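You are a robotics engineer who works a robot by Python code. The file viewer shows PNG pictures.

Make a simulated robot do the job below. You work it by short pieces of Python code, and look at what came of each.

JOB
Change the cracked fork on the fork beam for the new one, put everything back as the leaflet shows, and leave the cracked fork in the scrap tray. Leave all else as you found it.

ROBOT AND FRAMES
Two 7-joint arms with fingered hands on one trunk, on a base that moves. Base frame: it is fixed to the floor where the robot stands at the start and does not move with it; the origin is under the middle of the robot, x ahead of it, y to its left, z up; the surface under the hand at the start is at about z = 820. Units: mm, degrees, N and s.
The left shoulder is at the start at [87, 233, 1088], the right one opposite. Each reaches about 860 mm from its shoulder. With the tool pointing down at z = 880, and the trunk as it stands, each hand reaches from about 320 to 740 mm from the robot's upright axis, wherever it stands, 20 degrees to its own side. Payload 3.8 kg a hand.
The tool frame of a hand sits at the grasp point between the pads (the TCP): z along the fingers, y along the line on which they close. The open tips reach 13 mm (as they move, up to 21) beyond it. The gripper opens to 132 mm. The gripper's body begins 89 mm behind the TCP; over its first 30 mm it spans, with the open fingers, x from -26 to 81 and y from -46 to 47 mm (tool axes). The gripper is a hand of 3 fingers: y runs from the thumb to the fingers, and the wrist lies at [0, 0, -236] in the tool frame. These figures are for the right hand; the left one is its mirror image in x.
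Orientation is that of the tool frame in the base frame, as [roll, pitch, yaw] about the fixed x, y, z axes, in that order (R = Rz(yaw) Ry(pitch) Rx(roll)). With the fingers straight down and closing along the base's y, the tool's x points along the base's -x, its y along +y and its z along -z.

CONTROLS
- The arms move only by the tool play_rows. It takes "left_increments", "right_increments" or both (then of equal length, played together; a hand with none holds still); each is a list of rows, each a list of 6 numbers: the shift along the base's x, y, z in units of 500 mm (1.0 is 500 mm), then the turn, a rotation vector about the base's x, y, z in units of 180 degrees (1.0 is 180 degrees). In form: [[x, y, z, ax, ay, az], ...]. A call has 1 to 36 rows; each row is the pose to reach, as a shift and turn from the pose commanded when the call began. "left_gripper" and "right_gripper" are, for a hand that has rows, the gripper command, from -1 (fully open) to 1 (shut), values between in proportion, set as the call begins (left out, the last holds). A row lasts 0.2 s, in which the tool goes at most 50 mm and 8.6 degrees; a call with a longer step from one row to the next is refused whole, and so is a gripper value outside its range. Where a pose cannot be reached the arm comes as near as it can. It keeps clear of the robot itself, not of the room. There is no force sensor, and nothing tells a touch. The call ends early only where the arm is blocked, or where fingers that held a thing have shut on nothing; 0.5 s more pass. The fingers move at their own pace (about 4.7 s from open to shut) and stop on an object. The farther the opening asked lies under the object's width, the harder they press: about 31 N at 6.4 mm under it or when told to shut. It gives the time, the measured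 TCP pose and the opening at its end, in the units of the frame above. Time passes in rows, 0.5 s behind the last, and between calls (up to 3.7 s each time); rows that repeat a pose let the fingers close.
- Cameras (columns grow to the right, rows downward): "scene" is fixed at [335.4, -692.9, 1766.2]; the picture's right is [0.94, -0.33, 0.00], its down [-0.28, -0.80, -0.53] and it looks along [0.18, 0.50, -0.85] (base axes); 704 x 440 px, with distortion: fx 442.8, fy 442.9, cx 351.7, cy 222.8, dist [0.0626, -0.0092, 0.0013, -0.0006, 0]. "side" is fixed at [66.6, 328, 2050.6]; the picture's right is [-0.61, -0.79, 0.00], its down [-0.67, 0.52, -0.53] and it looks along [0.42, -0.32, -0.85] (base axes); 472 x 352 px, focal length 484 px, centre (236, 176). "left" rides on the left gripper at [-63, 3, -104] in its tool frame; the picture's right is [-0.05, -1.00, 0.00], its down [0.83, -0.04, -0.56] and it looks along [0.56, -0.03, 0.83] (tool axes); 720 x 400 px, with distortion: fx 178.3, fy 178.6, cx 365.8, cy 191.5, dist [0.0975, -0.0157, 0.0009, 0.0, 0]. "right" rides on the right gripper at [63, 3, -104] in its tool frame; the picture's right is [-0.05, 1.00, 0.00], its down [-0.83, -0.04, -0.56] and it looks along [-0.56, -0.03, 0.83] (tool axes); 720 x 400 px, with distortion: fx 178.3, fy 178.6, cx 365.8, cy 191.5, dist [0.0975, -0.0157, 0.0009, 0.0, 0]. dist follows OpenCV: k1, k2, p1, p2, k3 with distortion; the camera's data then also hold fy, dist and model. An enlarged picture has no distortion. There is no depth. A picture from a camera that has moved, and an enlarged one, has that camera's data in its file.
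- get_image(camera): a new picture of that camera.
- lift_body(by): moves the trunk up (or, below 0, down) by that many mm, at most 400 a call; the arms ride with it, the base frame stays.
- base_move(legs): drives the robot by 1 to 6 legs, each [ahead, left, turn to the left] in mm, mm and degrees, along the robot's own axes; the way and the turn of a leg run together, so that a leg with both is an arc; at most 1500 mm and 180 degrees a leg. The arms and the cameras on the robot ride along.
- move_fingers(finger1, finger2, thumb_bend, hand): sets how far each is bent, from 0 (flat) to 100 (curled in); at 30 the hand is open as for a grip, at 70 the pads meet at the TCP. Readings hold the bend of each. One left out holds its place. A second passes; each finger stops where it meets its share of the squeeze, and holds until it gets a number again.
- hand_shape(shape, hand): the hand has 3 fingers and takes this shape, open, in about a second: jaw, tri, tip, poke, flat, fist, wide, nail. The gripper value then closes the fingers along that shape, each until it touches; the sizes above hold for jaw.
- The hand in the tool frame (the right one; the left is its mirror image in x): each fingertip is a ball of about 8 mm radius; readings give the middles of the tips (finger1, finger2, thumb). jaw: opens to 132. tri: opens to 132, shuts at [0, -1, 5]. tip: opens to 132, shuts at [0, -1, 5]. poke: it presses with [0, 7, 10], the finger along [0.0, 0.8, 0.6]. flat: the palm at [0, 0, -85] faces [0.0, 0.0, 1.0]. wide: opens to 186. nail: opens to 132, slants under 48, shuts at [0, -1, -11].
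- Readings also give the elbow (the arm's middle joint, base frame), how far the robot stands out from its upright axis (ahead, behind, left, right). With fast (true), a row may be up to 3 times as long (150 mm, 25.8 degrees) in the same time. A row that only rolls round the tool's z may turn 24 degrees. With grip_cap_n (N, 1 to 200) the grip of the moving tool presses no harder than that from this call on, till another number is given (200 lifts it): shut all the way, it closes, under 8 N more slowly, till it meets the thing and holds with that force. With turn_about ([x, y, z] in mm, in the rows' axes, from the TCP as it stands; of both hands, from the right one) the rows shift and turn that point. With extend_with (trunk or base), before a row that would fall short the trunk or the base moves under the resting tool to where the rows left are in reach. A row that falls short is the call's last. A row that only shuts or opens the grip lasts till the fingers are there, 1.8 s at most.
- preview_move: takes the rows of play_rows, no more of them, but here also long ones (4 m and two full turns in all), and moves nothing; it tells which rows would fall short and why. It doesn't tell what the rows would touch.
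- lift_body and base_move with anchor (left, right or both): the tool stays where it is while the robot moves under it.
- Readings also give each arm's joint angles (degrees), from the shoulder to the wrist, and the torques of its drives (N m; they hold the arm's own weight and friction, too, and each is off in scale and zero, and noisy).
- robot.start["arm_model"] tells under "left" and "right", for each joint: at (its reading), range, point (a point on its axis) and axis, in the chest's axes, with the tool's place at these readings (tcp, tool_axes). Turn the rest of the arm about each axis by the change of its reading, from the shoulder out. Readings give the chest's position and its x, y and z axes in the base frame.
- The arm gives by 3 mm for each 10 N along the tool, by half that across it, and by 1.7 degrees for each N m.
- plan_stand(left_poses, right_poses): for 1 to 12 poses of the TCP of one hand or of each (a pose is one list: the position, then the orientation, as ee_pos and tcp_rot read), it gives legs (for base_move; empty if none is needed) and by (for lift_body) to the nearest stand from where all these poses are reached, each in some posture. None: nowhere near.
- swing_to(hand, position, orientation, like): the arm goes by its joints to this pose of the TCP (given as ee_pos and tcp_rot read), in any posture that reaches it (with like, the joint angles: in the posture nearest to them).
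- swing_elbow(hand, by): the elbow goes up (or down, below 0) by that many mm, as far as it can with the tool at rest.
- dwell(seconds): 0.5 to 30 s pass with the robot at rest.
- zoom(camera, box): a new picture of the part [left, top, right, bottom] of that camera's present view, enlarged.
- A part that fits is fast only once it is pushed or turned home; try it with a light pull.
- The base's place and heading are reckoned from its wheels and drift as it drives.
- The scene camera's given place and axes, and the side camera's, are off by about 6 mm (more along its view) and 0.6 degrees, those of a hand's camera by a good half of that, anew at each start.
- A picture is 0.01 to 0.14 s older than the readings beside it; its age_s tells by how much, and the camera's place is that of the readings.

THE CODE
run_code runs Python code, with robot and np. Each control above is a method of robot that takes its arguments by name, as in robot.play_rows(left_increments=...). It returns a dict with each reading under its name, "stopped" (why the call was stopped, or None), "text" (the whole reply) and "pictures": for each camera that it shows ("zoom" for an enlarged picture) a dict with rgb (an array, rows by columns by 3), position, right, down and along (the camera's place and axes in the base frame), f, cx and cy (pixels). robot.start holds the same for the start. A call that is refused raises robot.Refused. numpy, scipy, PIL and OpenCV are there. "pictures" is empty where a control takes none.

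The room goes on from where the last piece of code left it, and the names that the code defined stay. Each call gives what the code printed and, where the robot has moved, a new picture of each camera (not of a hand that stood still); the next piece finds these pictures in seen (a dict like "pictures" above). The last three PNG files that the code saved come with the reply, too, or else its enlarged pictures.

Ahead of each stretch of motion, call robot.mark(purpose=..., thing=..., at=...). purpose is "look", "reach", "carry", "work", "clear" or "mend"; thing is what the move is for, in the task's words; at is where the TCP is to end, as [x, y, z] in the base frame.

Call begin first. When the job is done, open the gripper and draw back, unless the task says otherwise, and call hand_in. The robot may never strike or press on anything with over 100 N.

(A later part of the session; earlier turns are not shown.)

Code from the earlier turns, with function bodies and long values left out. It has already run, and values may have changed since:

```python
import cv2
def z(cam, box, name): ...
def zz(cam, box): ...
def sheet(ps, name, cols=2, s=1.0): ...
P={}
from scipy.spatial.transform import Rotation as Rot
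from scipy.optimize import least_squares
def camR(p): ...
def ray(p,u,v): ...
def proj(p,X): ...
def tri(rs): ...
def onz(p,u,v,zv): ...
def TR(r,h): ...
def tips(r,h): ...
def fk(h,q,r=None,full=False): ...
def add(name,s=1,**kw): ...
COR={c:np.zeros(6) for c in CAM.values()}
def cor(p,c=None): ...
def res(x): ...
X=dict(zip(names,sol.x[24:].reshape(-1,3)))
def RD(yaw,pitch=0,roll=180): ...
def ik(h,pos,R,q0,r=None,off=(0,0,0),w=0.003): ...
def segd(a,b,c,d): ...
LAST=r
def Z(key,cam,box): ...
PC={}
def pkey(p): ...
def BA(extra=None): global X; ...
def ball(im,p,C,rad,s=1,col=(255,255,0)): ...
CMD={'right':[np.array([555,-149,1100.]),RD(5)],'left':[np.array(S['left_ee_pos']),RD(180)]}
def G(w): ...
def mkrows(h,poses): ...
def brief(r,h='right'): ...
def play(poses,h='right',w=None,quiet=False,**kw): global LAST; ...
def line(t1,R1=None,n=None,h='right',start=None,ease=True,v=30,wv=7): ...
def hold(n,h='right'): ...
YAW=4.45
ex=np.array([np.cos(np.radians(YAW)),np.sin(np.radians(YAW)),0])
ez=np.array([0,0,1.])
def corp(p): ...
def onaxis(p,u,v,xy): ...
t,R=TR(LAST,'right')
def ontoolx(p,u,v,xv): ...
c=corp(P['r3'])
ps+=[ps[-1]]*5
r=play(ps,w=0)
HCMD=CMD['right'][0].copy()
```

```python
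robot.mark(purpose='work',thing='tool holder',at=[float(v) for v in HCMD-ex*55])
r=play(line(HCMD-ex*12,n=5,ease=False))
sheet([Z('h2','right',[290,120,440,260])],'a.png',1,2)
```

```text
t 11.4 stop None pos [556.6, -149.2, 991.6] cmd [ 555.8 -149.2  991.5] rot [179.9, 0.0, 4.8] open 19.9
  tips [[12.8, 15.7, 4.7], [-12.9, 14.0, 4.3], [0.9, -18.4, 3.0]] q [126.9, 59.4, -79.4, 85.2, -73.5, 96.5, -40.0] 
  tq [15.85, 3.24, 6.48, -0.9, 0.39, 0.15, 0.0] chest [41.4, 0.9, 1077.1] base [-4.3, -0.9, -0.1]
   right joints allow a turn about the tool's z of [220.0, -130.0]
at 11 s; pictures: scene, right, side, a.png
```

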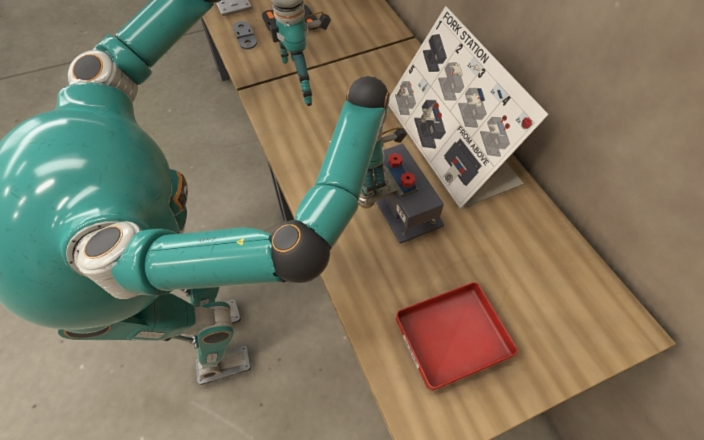

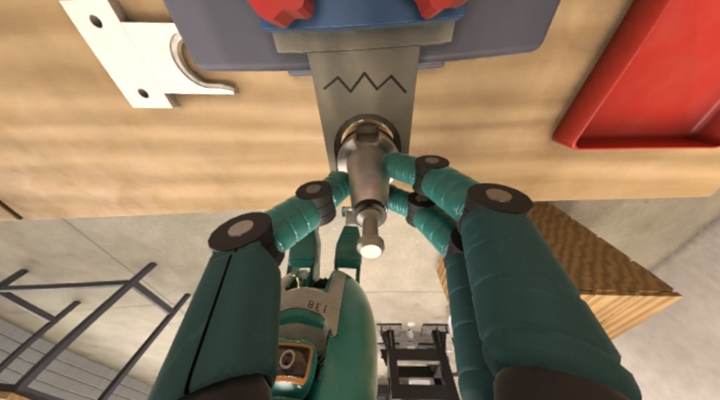

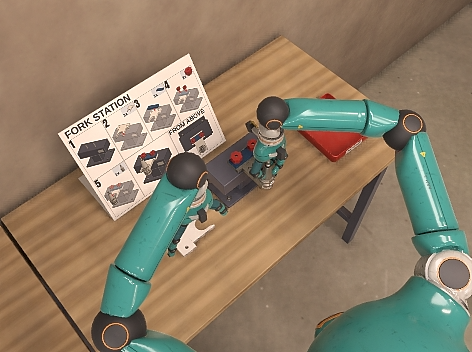

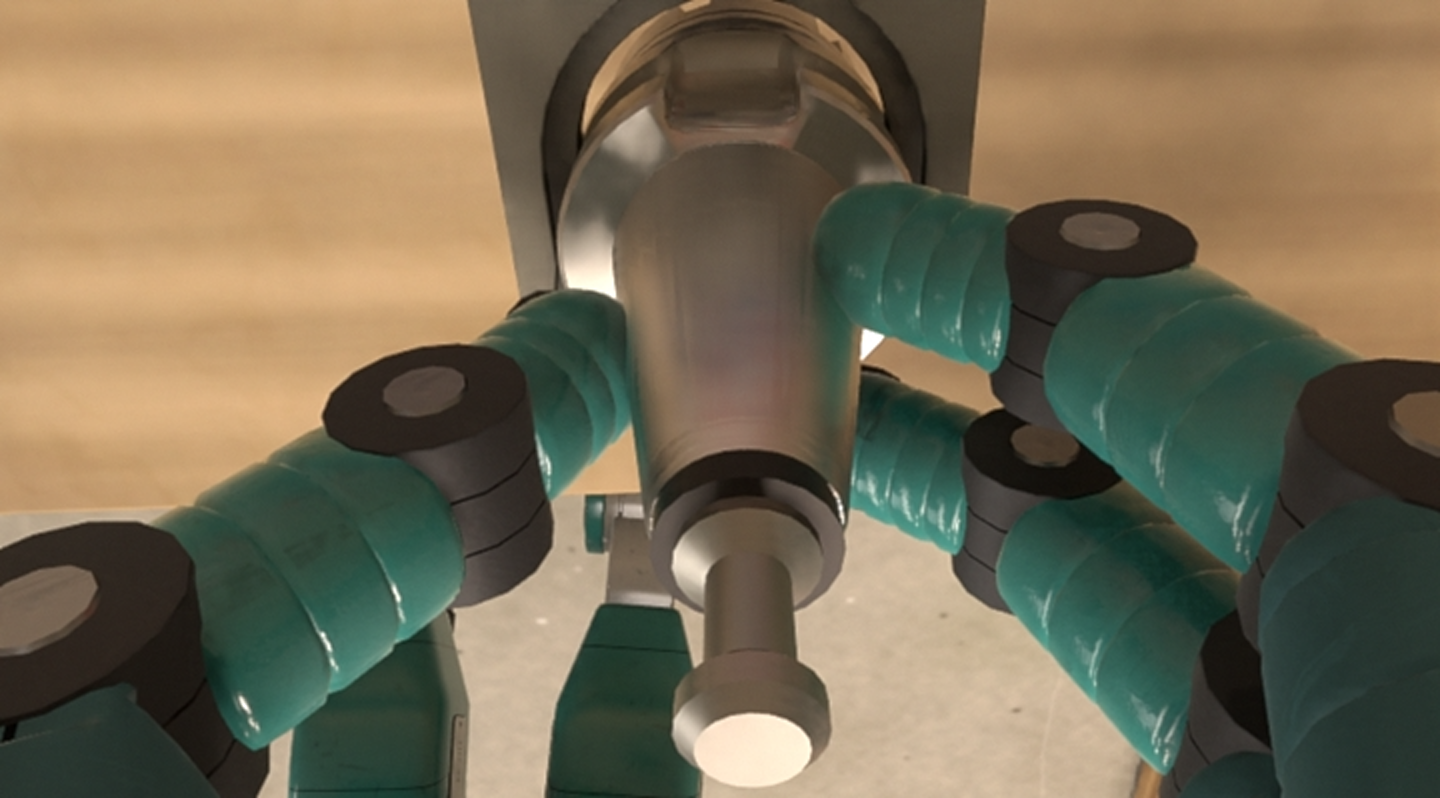

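```python
from scipy.interpolate import PchipInterpolator
def path(wps,yaws=None,h='right',v=30,n=None,wv=7.5,y0=None):
    """smooth path through waypoints (monotone per axis), eased at both ends"""
    t0,R0=CMD[h]; W=np.array([t0]+[np.array(w,float) for w in wps])
    d=np.r_[0,np.cumsum(np.maximum(np.linalg.norm(np.diff(W,axis=0),axis=1),1e-3))]
    f=PchipInterpolator(d,W)
    if yaws is not None: g=PchipInterpolator(d,np.r_[y0,yaws])
    n=n or max(2,int(np.ceil(d[-1]/v*1.5)))
    while True:
        s=np.arange(0,n+1)/n; s=s*s*(3-2*s)*d[-1]
        T=f(s); ok=np.linalg.norm(np.diff(T,axis=0),axis=1).max()<48
        if yaws is not None: Y=g(s); ok=ok and np.abs(np.diff(Y)).max()<8.4
        if ok: break
        n+=1
    return [(T[i],RD(Y[i]) if yaws is not None else R0) for i in range(1,n+1)]
HP=HCMD-ex*75
robot.mark(purpose='carry',thing='tool holder',at=[float(HP[0]),float(HP[1]),906.])
ps=path([HCMD-ex*55,HP-ez*25,HP-ez*62],v=16)
print(len(ps),robot.preview_move(right_increments=mkrows('right',ps))['text'])
r=play(ps)
t,R=TR(r,'right')
def box(cam,C,half):
    p=robot.get_image(camera=cam)['pictures'][cam]; p['cam']=cam; q=cor(p)
    c=(np.array(C,float)-q['position'])@camR(q).T; x,y=c[0]/c[2],c[1]/c[2]
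    k=p.get('dist',[0,0,0,0,0]); r2=x*x+y*y; m=1+k[0]*r2+k[1]*r2*r2
    u,v=p['cx']+p['f']*x*m,p['cy']+p['f']*y*m; hh=half*p['f']/c[2]*m
    H,W=p['rgb'].shape[:2]
    return [int(max(0,u-hh)),int(max(0,v-hh)),int(min(W,u+hh)),int(min(H,v+hh))]
def ZZ(key,cam,C,half): return Z(key,cam,box(cam,C,half))
sheet([Z('h3','right',[290,110,440,265])],'a.png',1,2)
sheet([ZZ('h3s','scene',t-ez*50,70),ZZ('h3i','side',t-ez*50,70),ZZ('h3l','left',t-ez*40,70)],'b.png',2,1.3)
```

```text
11 every row is in reach
right fingertips at the last pose, as now bent (base frame): [[506.0, -169.0, 925.0], [482.0, -169.0, 925.0], [492.0, -136.0, 926.0]]
t 14.6 stop None pos [492.2, -154.7, 928.9] cmd [ 493.  -154.1  929.5] rot [180.0, 0.1, 4.8] open 19.4
  tips [[11.5, 16.7, 4.8], [-12.9, 14.0, 4.3], [0.9, -18.4, 3.0]] q [122.2, 66.9, -80.8, 106.0, -75.4, 88.5, -28.9] 
  tq [16.63, 4.05, 8.27, -1.82, 0.0, 0.05, -0.05] chest [41.3, -0.1, 1076.5] base [-4.3, -0.9, -0.1]
   right joints allow a turn about the tool's z of [200.0, -140.0]
at 15 s; pictures: scene, right, side, a.png, b.png
```

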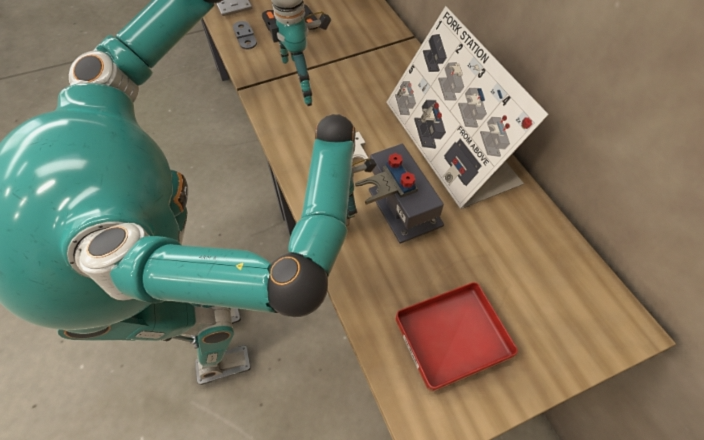

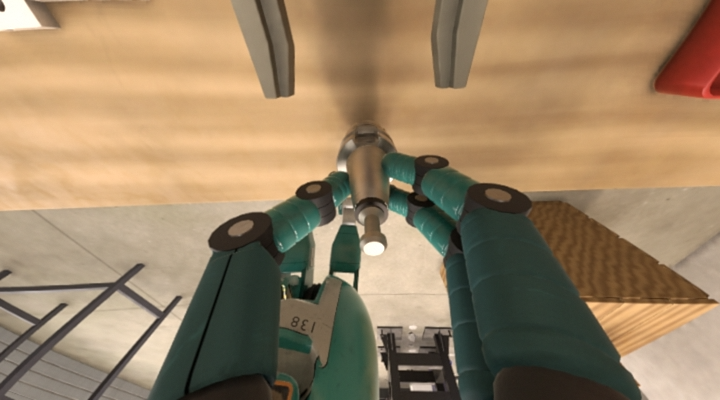

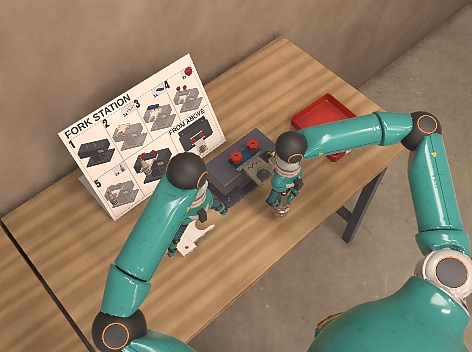

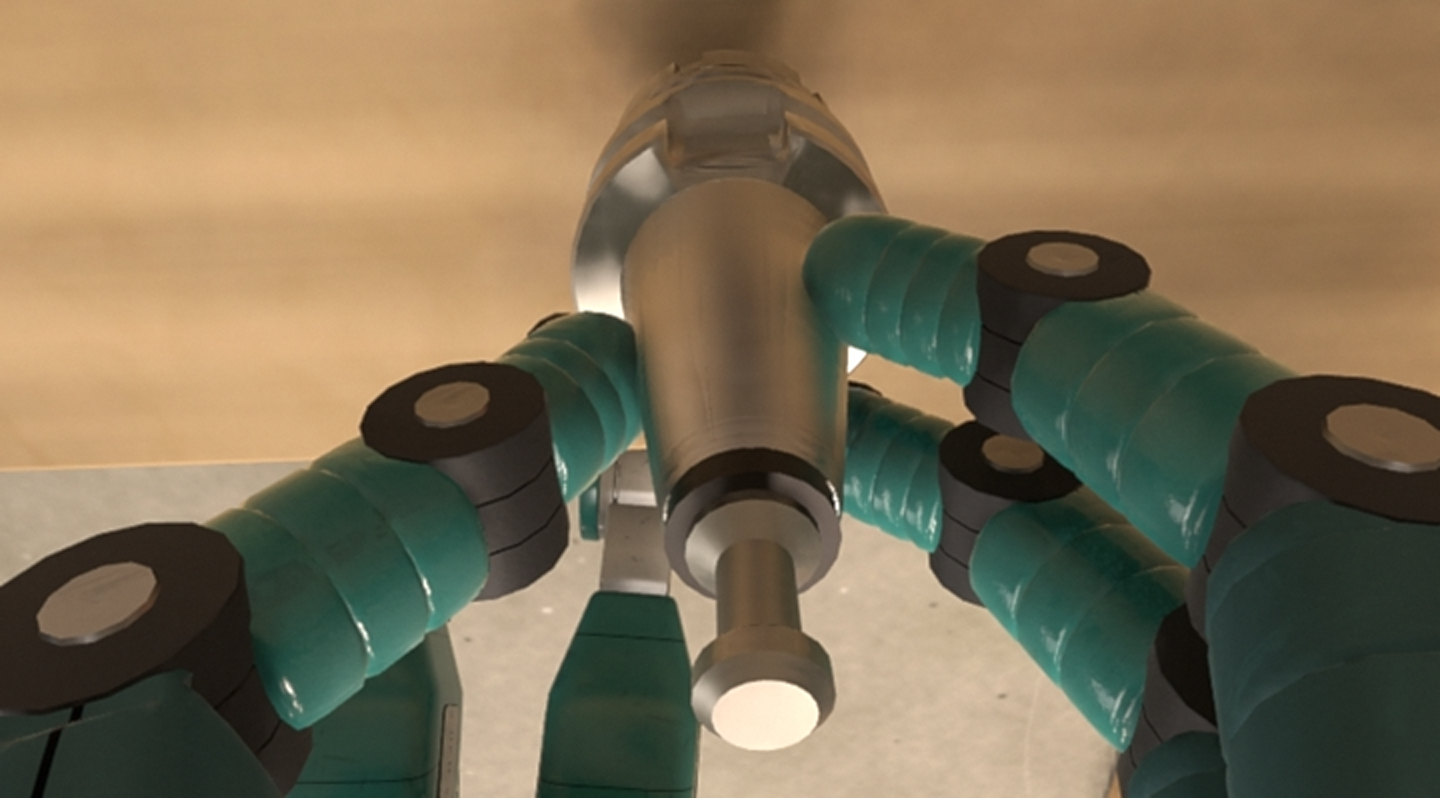

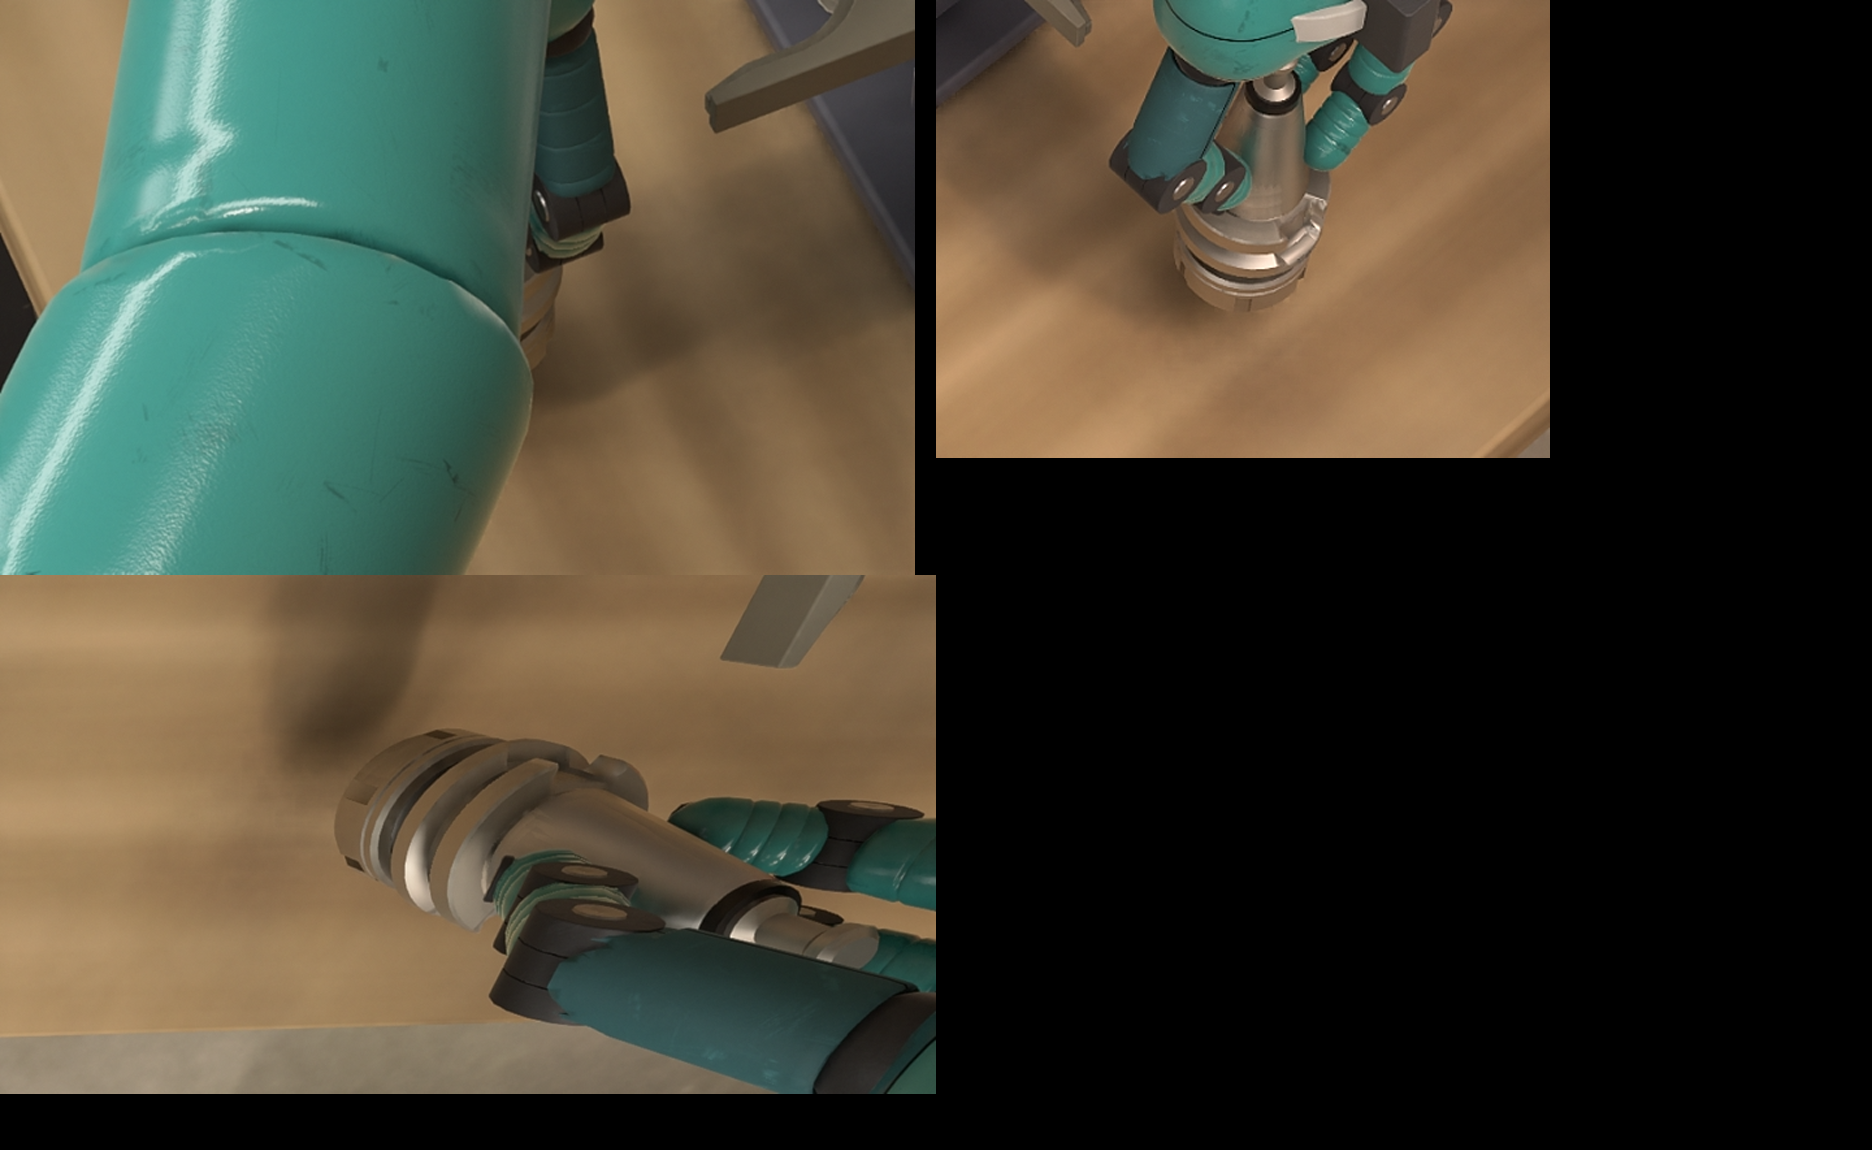

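```python
def circ(C,rad,n=72,a=np.array([1.,0,0]),b=np.array([0,1.,0])):
    th=np.linspace(0,2*np.pi,n,endpoint=False)[:,None]; return np.array(C)+rad*(a*np.cos(th)+b*np.sin(th))
def dots(im,p,pts,s=1,col=(255,255,0),rr=1):
    for u in np.atleast_2d(proj(p,pts)):
        if np.all(np.abs(u)<1e4): cv2.circle(im,(int(round(u[0]*s)),int(round(u[1]*s))),rr,col,-1)
def up(p,s=2): return cv2.resize(p['rgb'],None,fx=s,fy=s,interpolation=cv2.INTER_CUBIC)
def fitc(ob,xy,z0,r0):
    def f(x):
        return [np.linalg.norm(onz(corp(P[k]),u,v,x[0])[:2]-xy[:2])-x[1] for k,u,v in ob]
    s=least_squares(f,[z0,r0]); return s.x,s.fun
print(fitc([('sc1',515/2,779/2),('sc1',450/2,763/2),('sc1',416/2,729/2),('sc1',590/2,752/2),('r1',706/2,101/2),('r1',645/2,125/2),('r1',765/2,120/2),('l1',315.5,215),('l1',330,178),('l1',365,142)],X['stud'],920,20))
print(fitc([('sc1',515/2,634/2),('sc1',441/2,606/2),('sc1',600/2,607/2),('sc1',640/2,540/2),('r4',491/2,440/2),('r4',936/2,440/2),('r4',560/2,268/2),('r4',860/2,262/2)],X['stud'],972,22))
def toolray(p,u,v):
    t,R=TR(p['r'],p['cam']); o,d=ray(cor(p),u,v); return R.T@(o-t),R.T@d
def ontoolz(p,u,v,zv):
    o,d=toolray(p,u,v); return o+d*(zv-o[2])/d[2]
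for k,uv in [('h1',(747.5,741)),('h2',(752.5,750)),('h3',(765,716))]: print(k,ontoolz(P[k],uv[0]/2,uv[1]/2,-53.7))
for k,uvs in [('h1',[(664,81),(801,76)]),('h2',[(663,78),(801,72)]),('h3',[(664,121),(788,114)])]: print(k,[ontoolz(P[k],u/2,v/2,18) for u,v in uvs])
```

```text
(array([921. ,  18.8]), array([-0.4, -0.4, -0.3,  0.5, -0.5, -0.6,  0.1, -0.3,  0.5,  1.3]))
(array([972.7,  22.2]), array([ 0.5, -0.7, -0. , -0.4, -0.2,  0.1,  0.3,  0.4]))
h1 [ -0.7   1.7 -53.7]
h2 [ -1.3   1.5 -53.7]
h3 [  1.4   2.7 -53.7]
h1 [array([23.6, -5.7, 18. ]), array([23.4,  9.9, 18. ])]
h2 [array([23.2, -6.1, 18. ]), array([23.1,  9.4, 18. ])]
h3 [array([25.5, -6.7, 18. ]), array([25.6,  8.8, 18. ])]
at 15 s; pictures: none, as the robot has not moved
```

```python
r=play(line([HP[0],HP[1],898.5],n=6))
t,R=TR(r,'right')
sheet([Z('h4','right',[290,110,440,265])],'a.png',1,2)
sheet([ZZ('h4i','side',t-ez*50,70),ZZ('h4l','left',t-ez*40,70)],'b.png',2,1.3)
```

```text
t 16.0 stop None pos [493.0, -153.2, 899.4] cmd [ 493.  -154.1  898.5] rot [180.0, 0.1, 4.8] open 19.4
  tips [[11.5, 16.7, 4.8], [-12.9, 14.0, 4.3], [0.9, -18.4, 3.0]] q [119.9, 66.4, -83.0, 107.1, -78.0, 85.0, -28.3] 
  tq [16.84, 3.61, 8.37, -1.7, -0.06, -0.02, -0.04] chest [41.3, -0.1, 1076.7] base [-4.3, -0.9, -0.1]
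   right joints allow a turn about the tool's z of [200.0, -140.0]
at 16 s; pictures: scene, right, side, a.png, b.png
```

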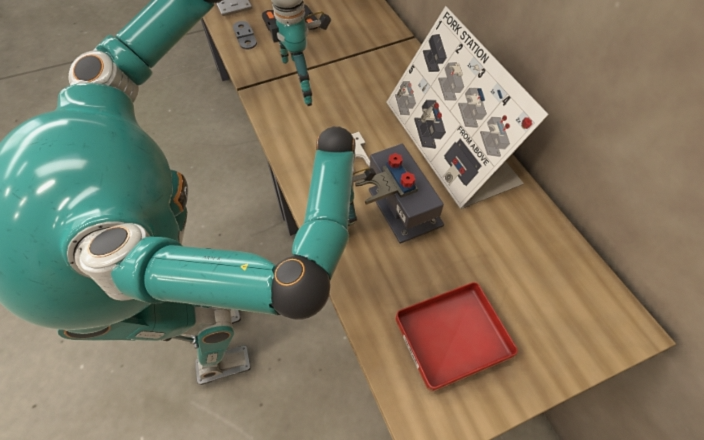

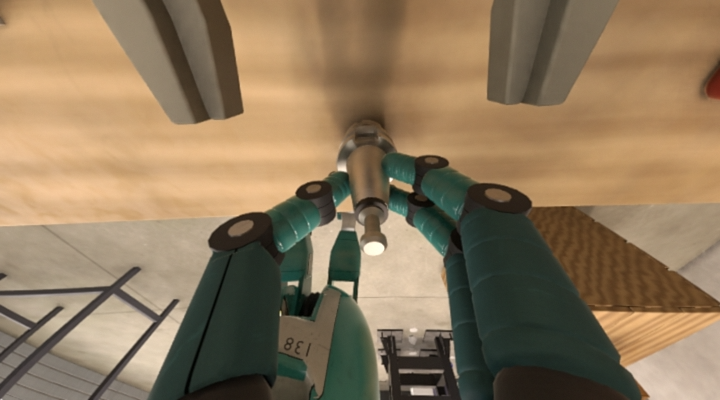

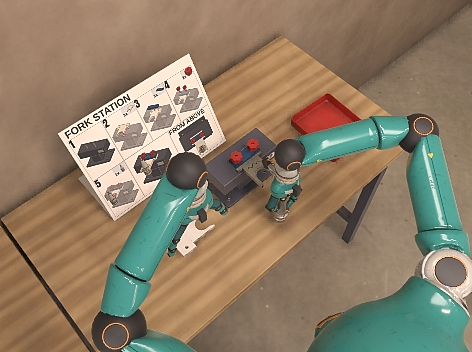

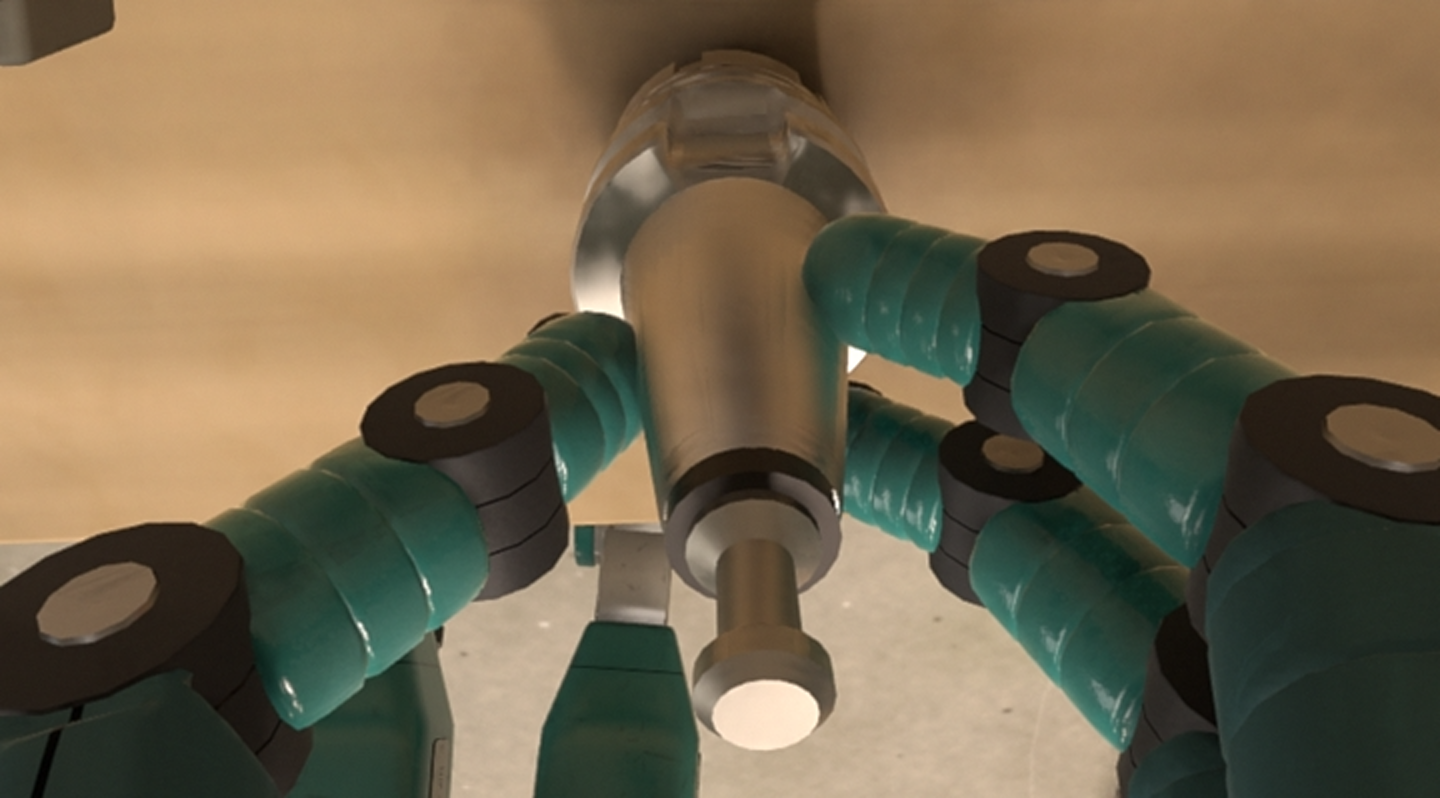

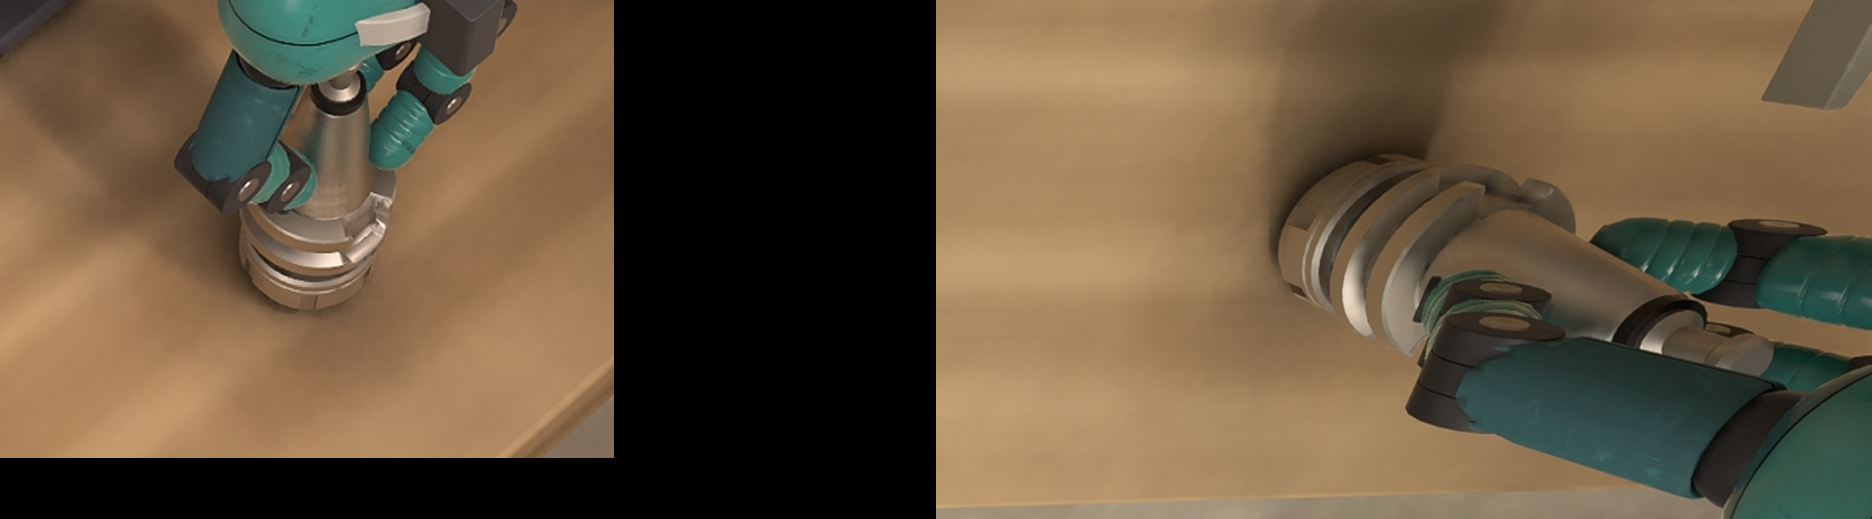

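```python
r=play(line([HP[0],HP[1],895.3],n=2,ease=False))
t,R=TR(r,'right')
sheet([Z('h5','right',[290,110,440,265])],'a.png',1,2)
sheet([ZZ('h5i','side',t-ez*50,70),ZZ('h5l','left',t-ez*40,70)],'b.png',2,1.3)
```

```text
t 17.2 stop None pos [493.1, -152.6, 897.2] cmd [ 493.  -154.1  895.3] rot [179.9, 0.0, 4.8] open 18.1
  tips [[11.5, 16.7, 4.8], [-12.9, 14.0, 4.3], [0.7, -17.7, 4.0]] q [119.7, 66.3, -83.1, 107.1, -78.3, 84.7, -28.3] 
  tq [13.22, 4.21, 5.97, -0.68, -0.1, 0.23, -0.09] chest [40.9, 0.1, 1076.8] base [-4.3, -0.9, -0.1]
   right joints allow a turn about the tool's z of [200.0, -140.0]
at 17 s; pictures: scene, side, a.png, b.png
```

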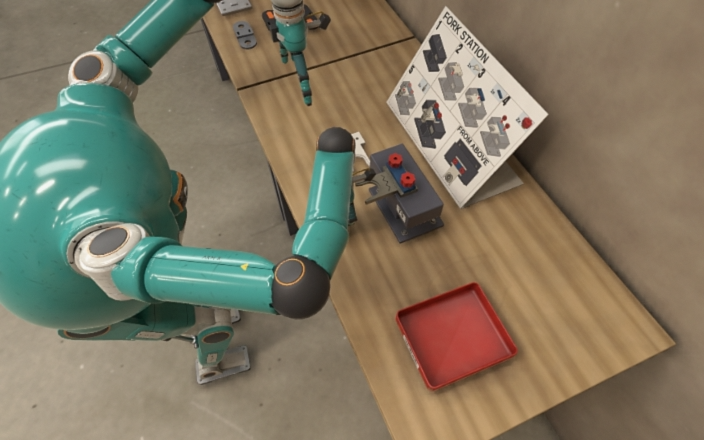

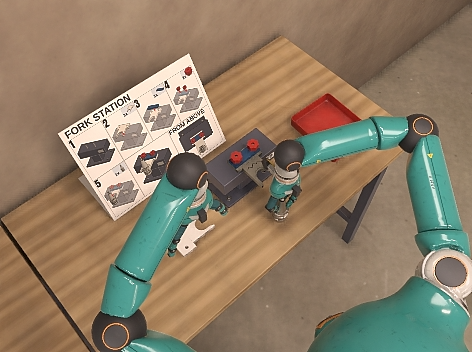

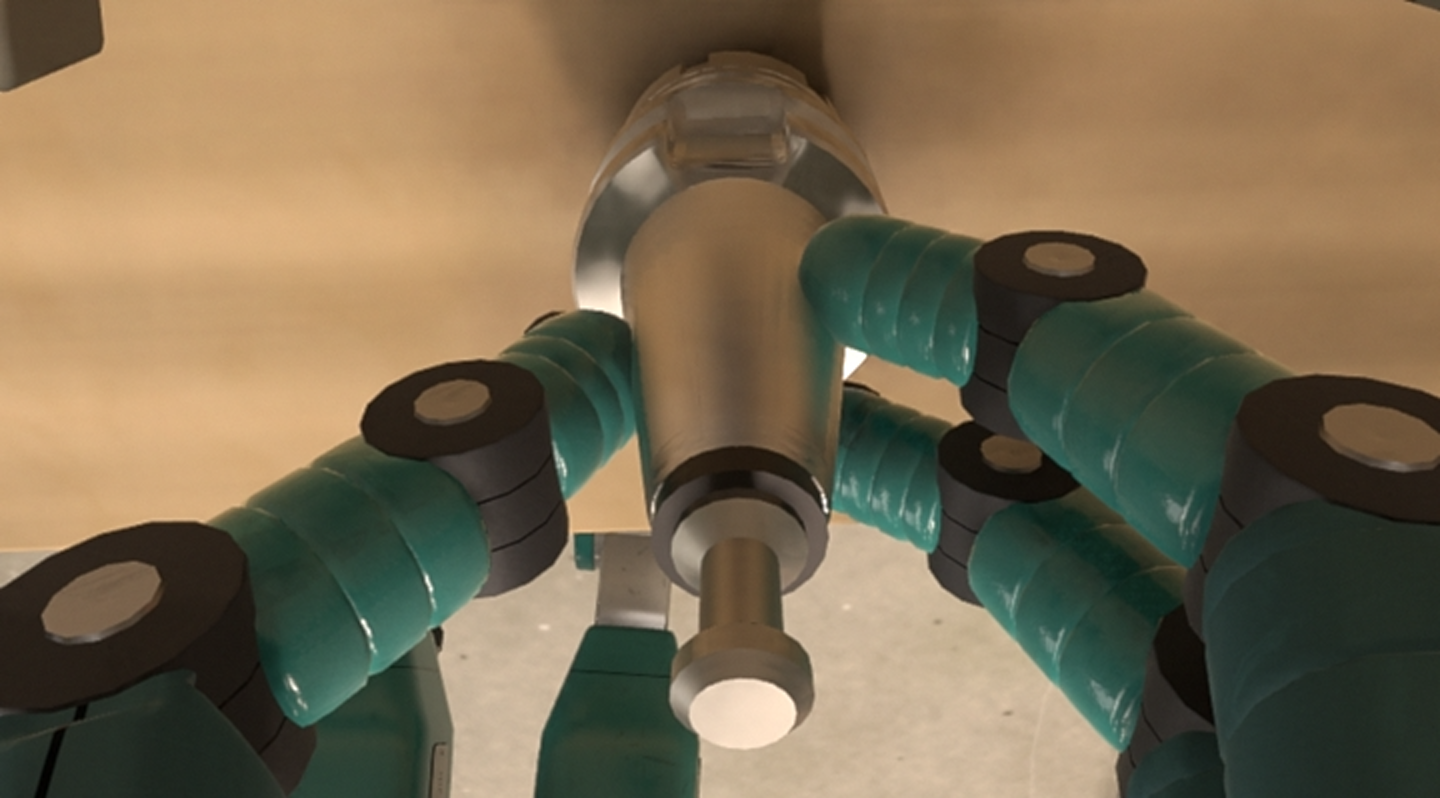

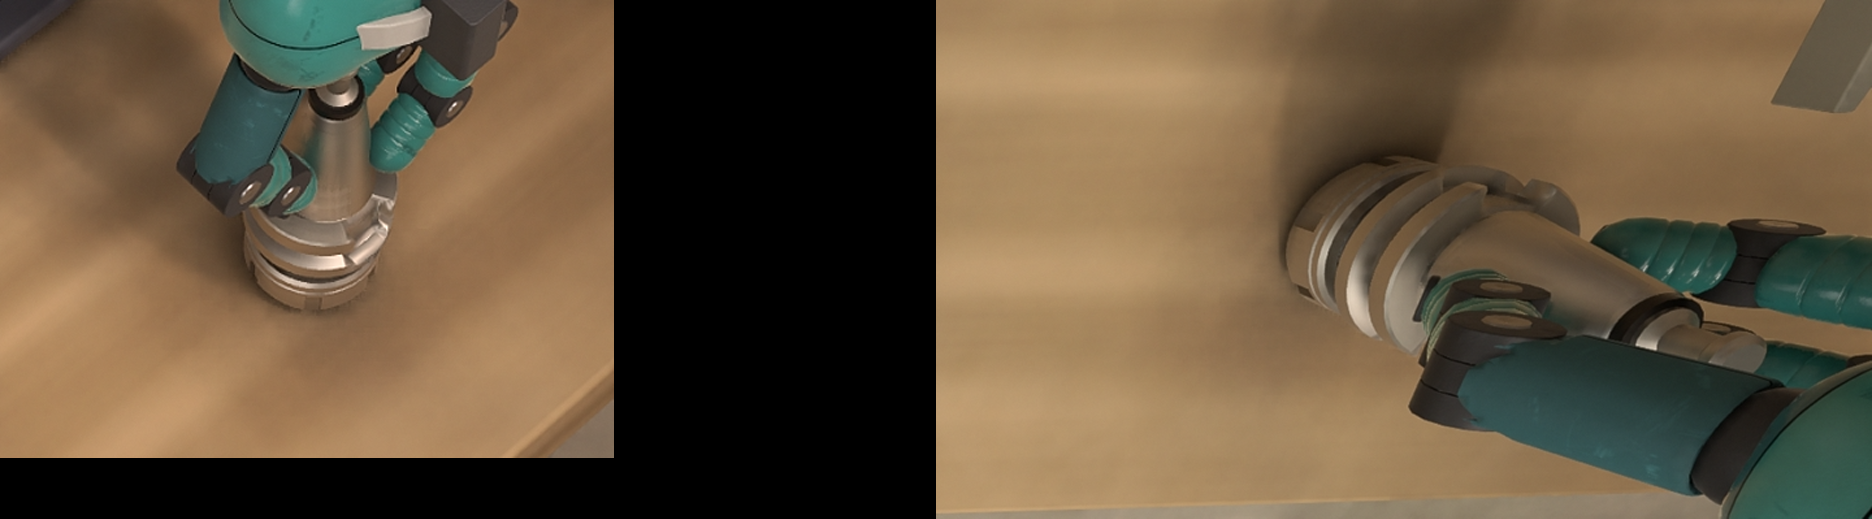

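```python
HSET=CMD['right'][0].copy()
c=corp(P['r3'])
def phase(c,uvs,K):
    a=[]
    for uv in uvs:
        d=onz(c,uv[0]/2,uv[1]/2,K[2])-K; a.append(np.arctan2(d[1],d[0]))
    return np.degrees(np.angle(np.exp(7j*np.array(a)).mean()))/7, np.degrees(a)%(360/7)
vR=phase(c,[(1267,80),(1249,284),(1113,409),(979,372),(921,206)],X['kR']); vL=phase(c,[(150,238),(243,412),(389,444),(489,320),(474,115)],X['kL'])
print(vR,vL)
ST=360/7
yR=vR[0]-90-ST*np.round((vR[0]-90+205)/ST); yL=vL[0]-90-ST*np.round((vL[0]-90+200)/ST); print(yR,yL)
robot.mark(purpose='clear',thing='tool holder',at=[float(HP[0]),float(HP[1]),975.])
ps=hold(3)+line([HP[0],HP[1]+0.5,975],n=6)
r=play(ps,w=42)
KR=X['kR'].copy(); KL=X['kL'].copy()
ps=path([[520,-158,1015],[600,-168,1030],KR+[0,0,24]],yaws=[-50,-160,yR],y0=YAW,n=30)
print(len(ps))
sheet([Z('h6','right',[310,50,420,160]),ZZ('h6i','side',[493,-153,890],70)],'a.png',2,1.3)
```

```text
(np.float64(-9.220132024548432), array([42.1, 42.7, 39.2, 41.9, 45.2])) (np.float64(-7.9106619543487975), array([44.2, 44.7, 43.8, 42.3, 42.6]))
-202.0772748816913 -200.76780481149166
t 20.2 stop None pos [492.4, -152.7, 974.9] cmd [ 493.  -153.6  975. ] rot [180.0, 0.1, 4.8] open 42.7
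  tips [[12.4, 28.5, 5.1], [-11.8, 28.9, 5.2], [-0.5, -31.2, 3.9]] q [127.2, 67.1, -80.0, 103.3, -71.1, 92.7, -30.1] 
  tq [15.21, 2.4, 6.74, -1.95, 0.08, 0.12, -0.06] chest [41.0, 0.1, 1076.4] base [-4.3, -0.9, -0.1]
   right joints allow a turn about the tool's z of [210.0, -140.0]
46
at 20 s; pictures: scene, right, side, a.png
```

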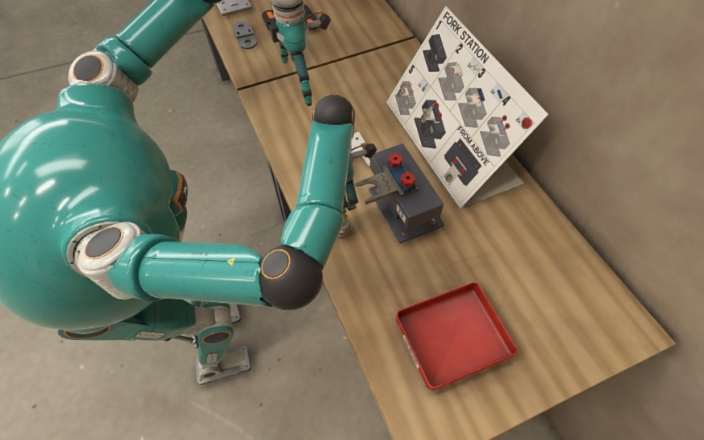

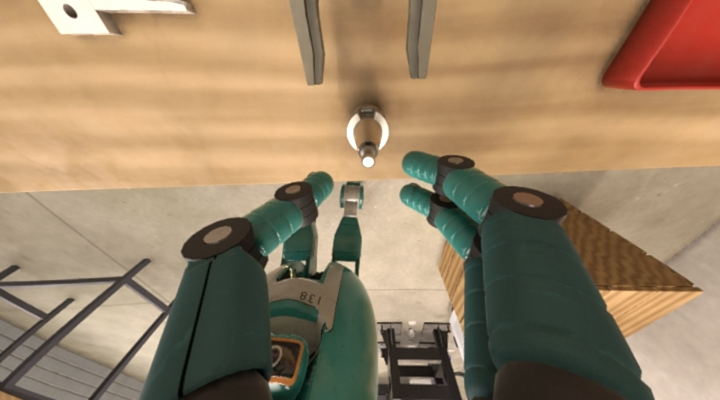

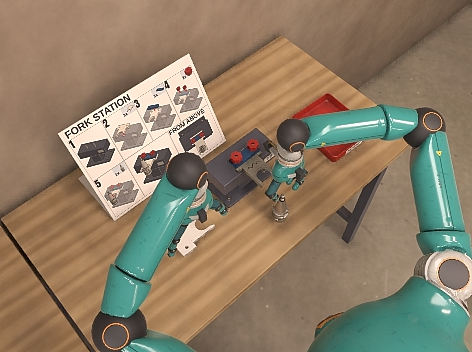

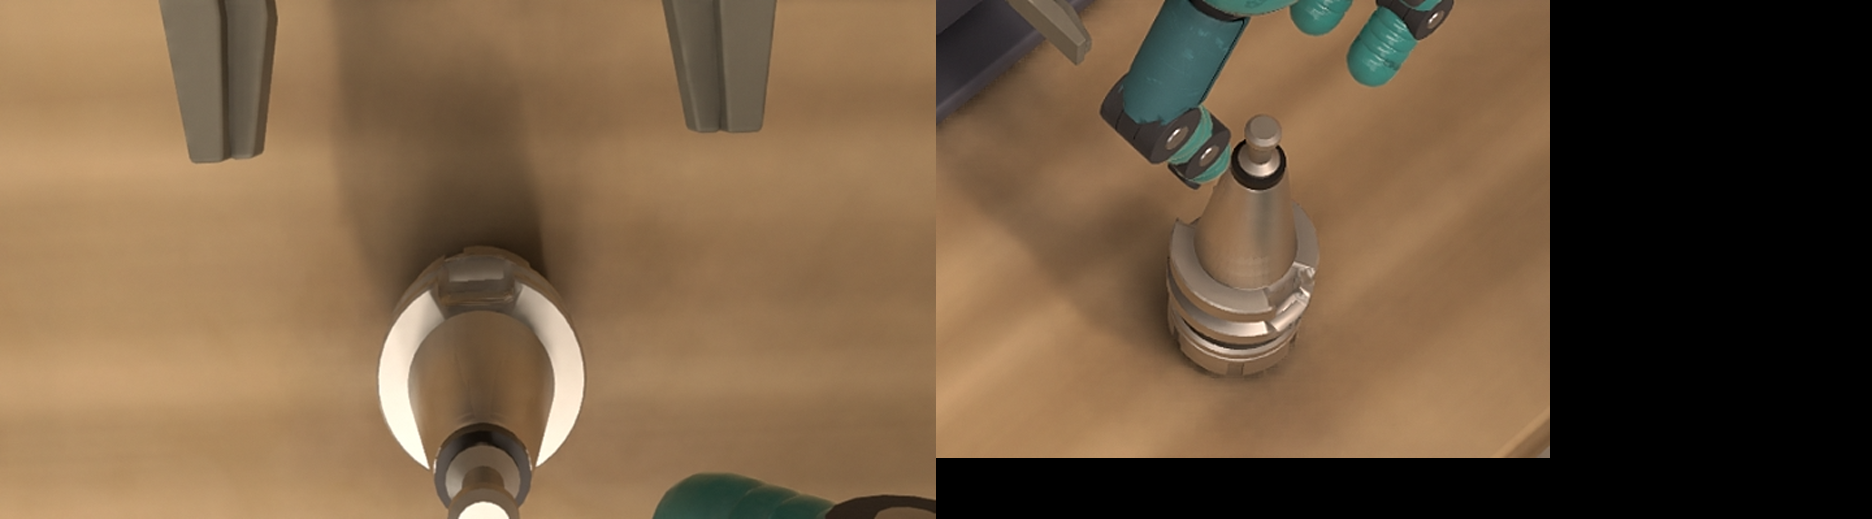

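```python
Z('h6b','right',[330,95,405,175])
YW=YAW
def withyaw(ps,y0,y1,a=0,b=None):
    n=len(ps); b=b or n
    return [(t,RD(y0+(y1-y0)*np.clip((i+1-a)/(b-a),0,1))) for i,(t,_) in enumerate(ps)]
ps=withyaw(path([[520,-158,1012],[600,-168,1030],KR+[0,0,22]],n=25),YW,yR)
pv=robot.preview_move(right_increments=mkrows('right',ps))['text']; print(pv)
if pv.startswith('every'):
    robot.mark(purpose='reach',thing='right knob',at=[float(v) for v in KR-[0,0,2]])
    r=play(ps,w=39); YW=yR
    sheet([Z('k1','right',[250,80,440,210])],'a.png',1,2)
    sheet([ZZ('k1s','scene',KR,60),ZZ('k1i','side',KR,60),P['h6b']],'b.png',2,1.3)
```

```text
right hand would fall short: row 22, 23, 24, 25 (row 22: joint 7 at its end (1 is at the shoulder); short by 1.0 mm and 65.0 degrees; another posture of the arm reaches the last pose; with extend_with the robot looks for a place from which the rows are in reach)
right fingertips at the last pose, as now bent (base frame): [[646.0, -141.0, 1017.0], [669.0, -150.0, 1017.0], [635.0, -202.0, 1018.0]]
at 20 s; pictures: scene, side, 096_zoom.png
```

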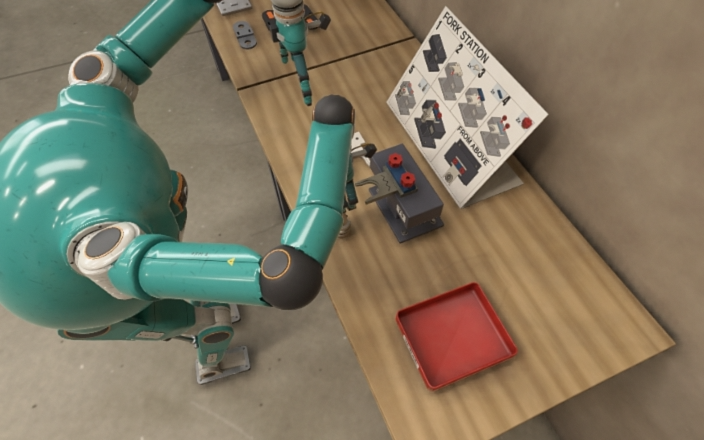

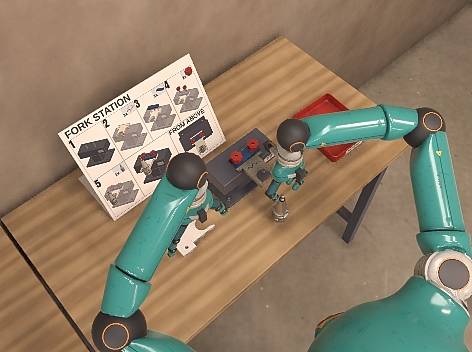

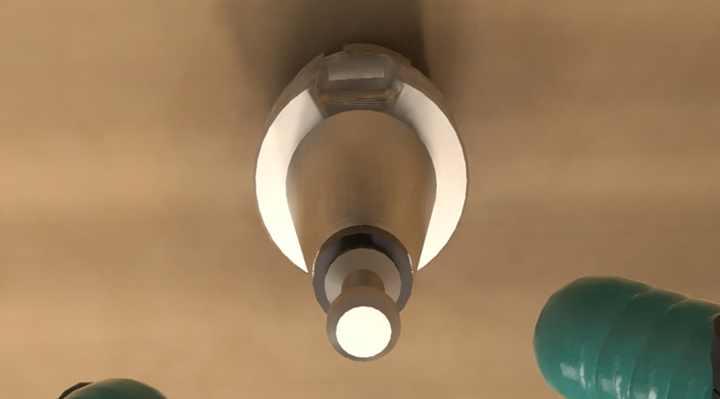

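```python
def mkrows(h,poses):
    t0,R0=CMD[h]; out=[]; prev=np.zeros(3)
    for t,R in poses:
        rv=Rot.from_matrix(R@R0.T).as_rotvec(); a=np.linalg.norm(rv)
        if a>1e-9:
            c=[rv/a*(a+2*np.pi*k) for k in (-1,0,1)]; rv=min(c,key=lambda x:np.linalg.norm(x-prev))
        prev=rv; out.append([float(v) for v in np.r_[(np.array(t)-t0)/500,rv/np.pi]])
    return out
pv=robot.preview_move(right_increments=mkrows('right',ps))['text']; print(pv)
if pv.startswith('every'):
    robot.mark(purpose='reach',thing='right knob',at=[float(v) for v in KR-[0,0,2]])
    r=play(ps,w=39); YW=yR
    sheet([Z('k1','right',[250,80,440,210])],'a.png',1,2)
    sheet([ZZ('k1s','scene',KR,60),ZZ('k1i','side',KR,60)],'b.png',2,1.3)
```

```text
every row is in reach
right fingertips at the last pose, as now bent (base frame): [[646.0, -141.0, 1017.0], [669.0, -150.0, 1017.0], [635.0, -202.0, 1018.0]]
t 25.7 stop None pos [646.8, -173.3, 1022.9] cmd [ 646.5 -172.8 1022.4] rot [179.8, -0.1, 157.7] open 39.9
  tips [[12.5, 27.2, 5.1], [-11.9, 27.2, 5.3], [-0.4, -29.3, 3.8]] q [136.6, 46.7, -98.8, 49.5, -63.2, 95.8, 142.2] 
  tq [19.0, 4.01, 4.24, -2.22, 0.0, -0.03, 0.0] chest [40.6, -0.4, 1076.8] base [-4.3, -0.9, -0.1]
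   right joints allow a turn about the tool's z of [30.0, -310.0]
at 26 s; pictures: scene, right, side, a.png, b.png
```

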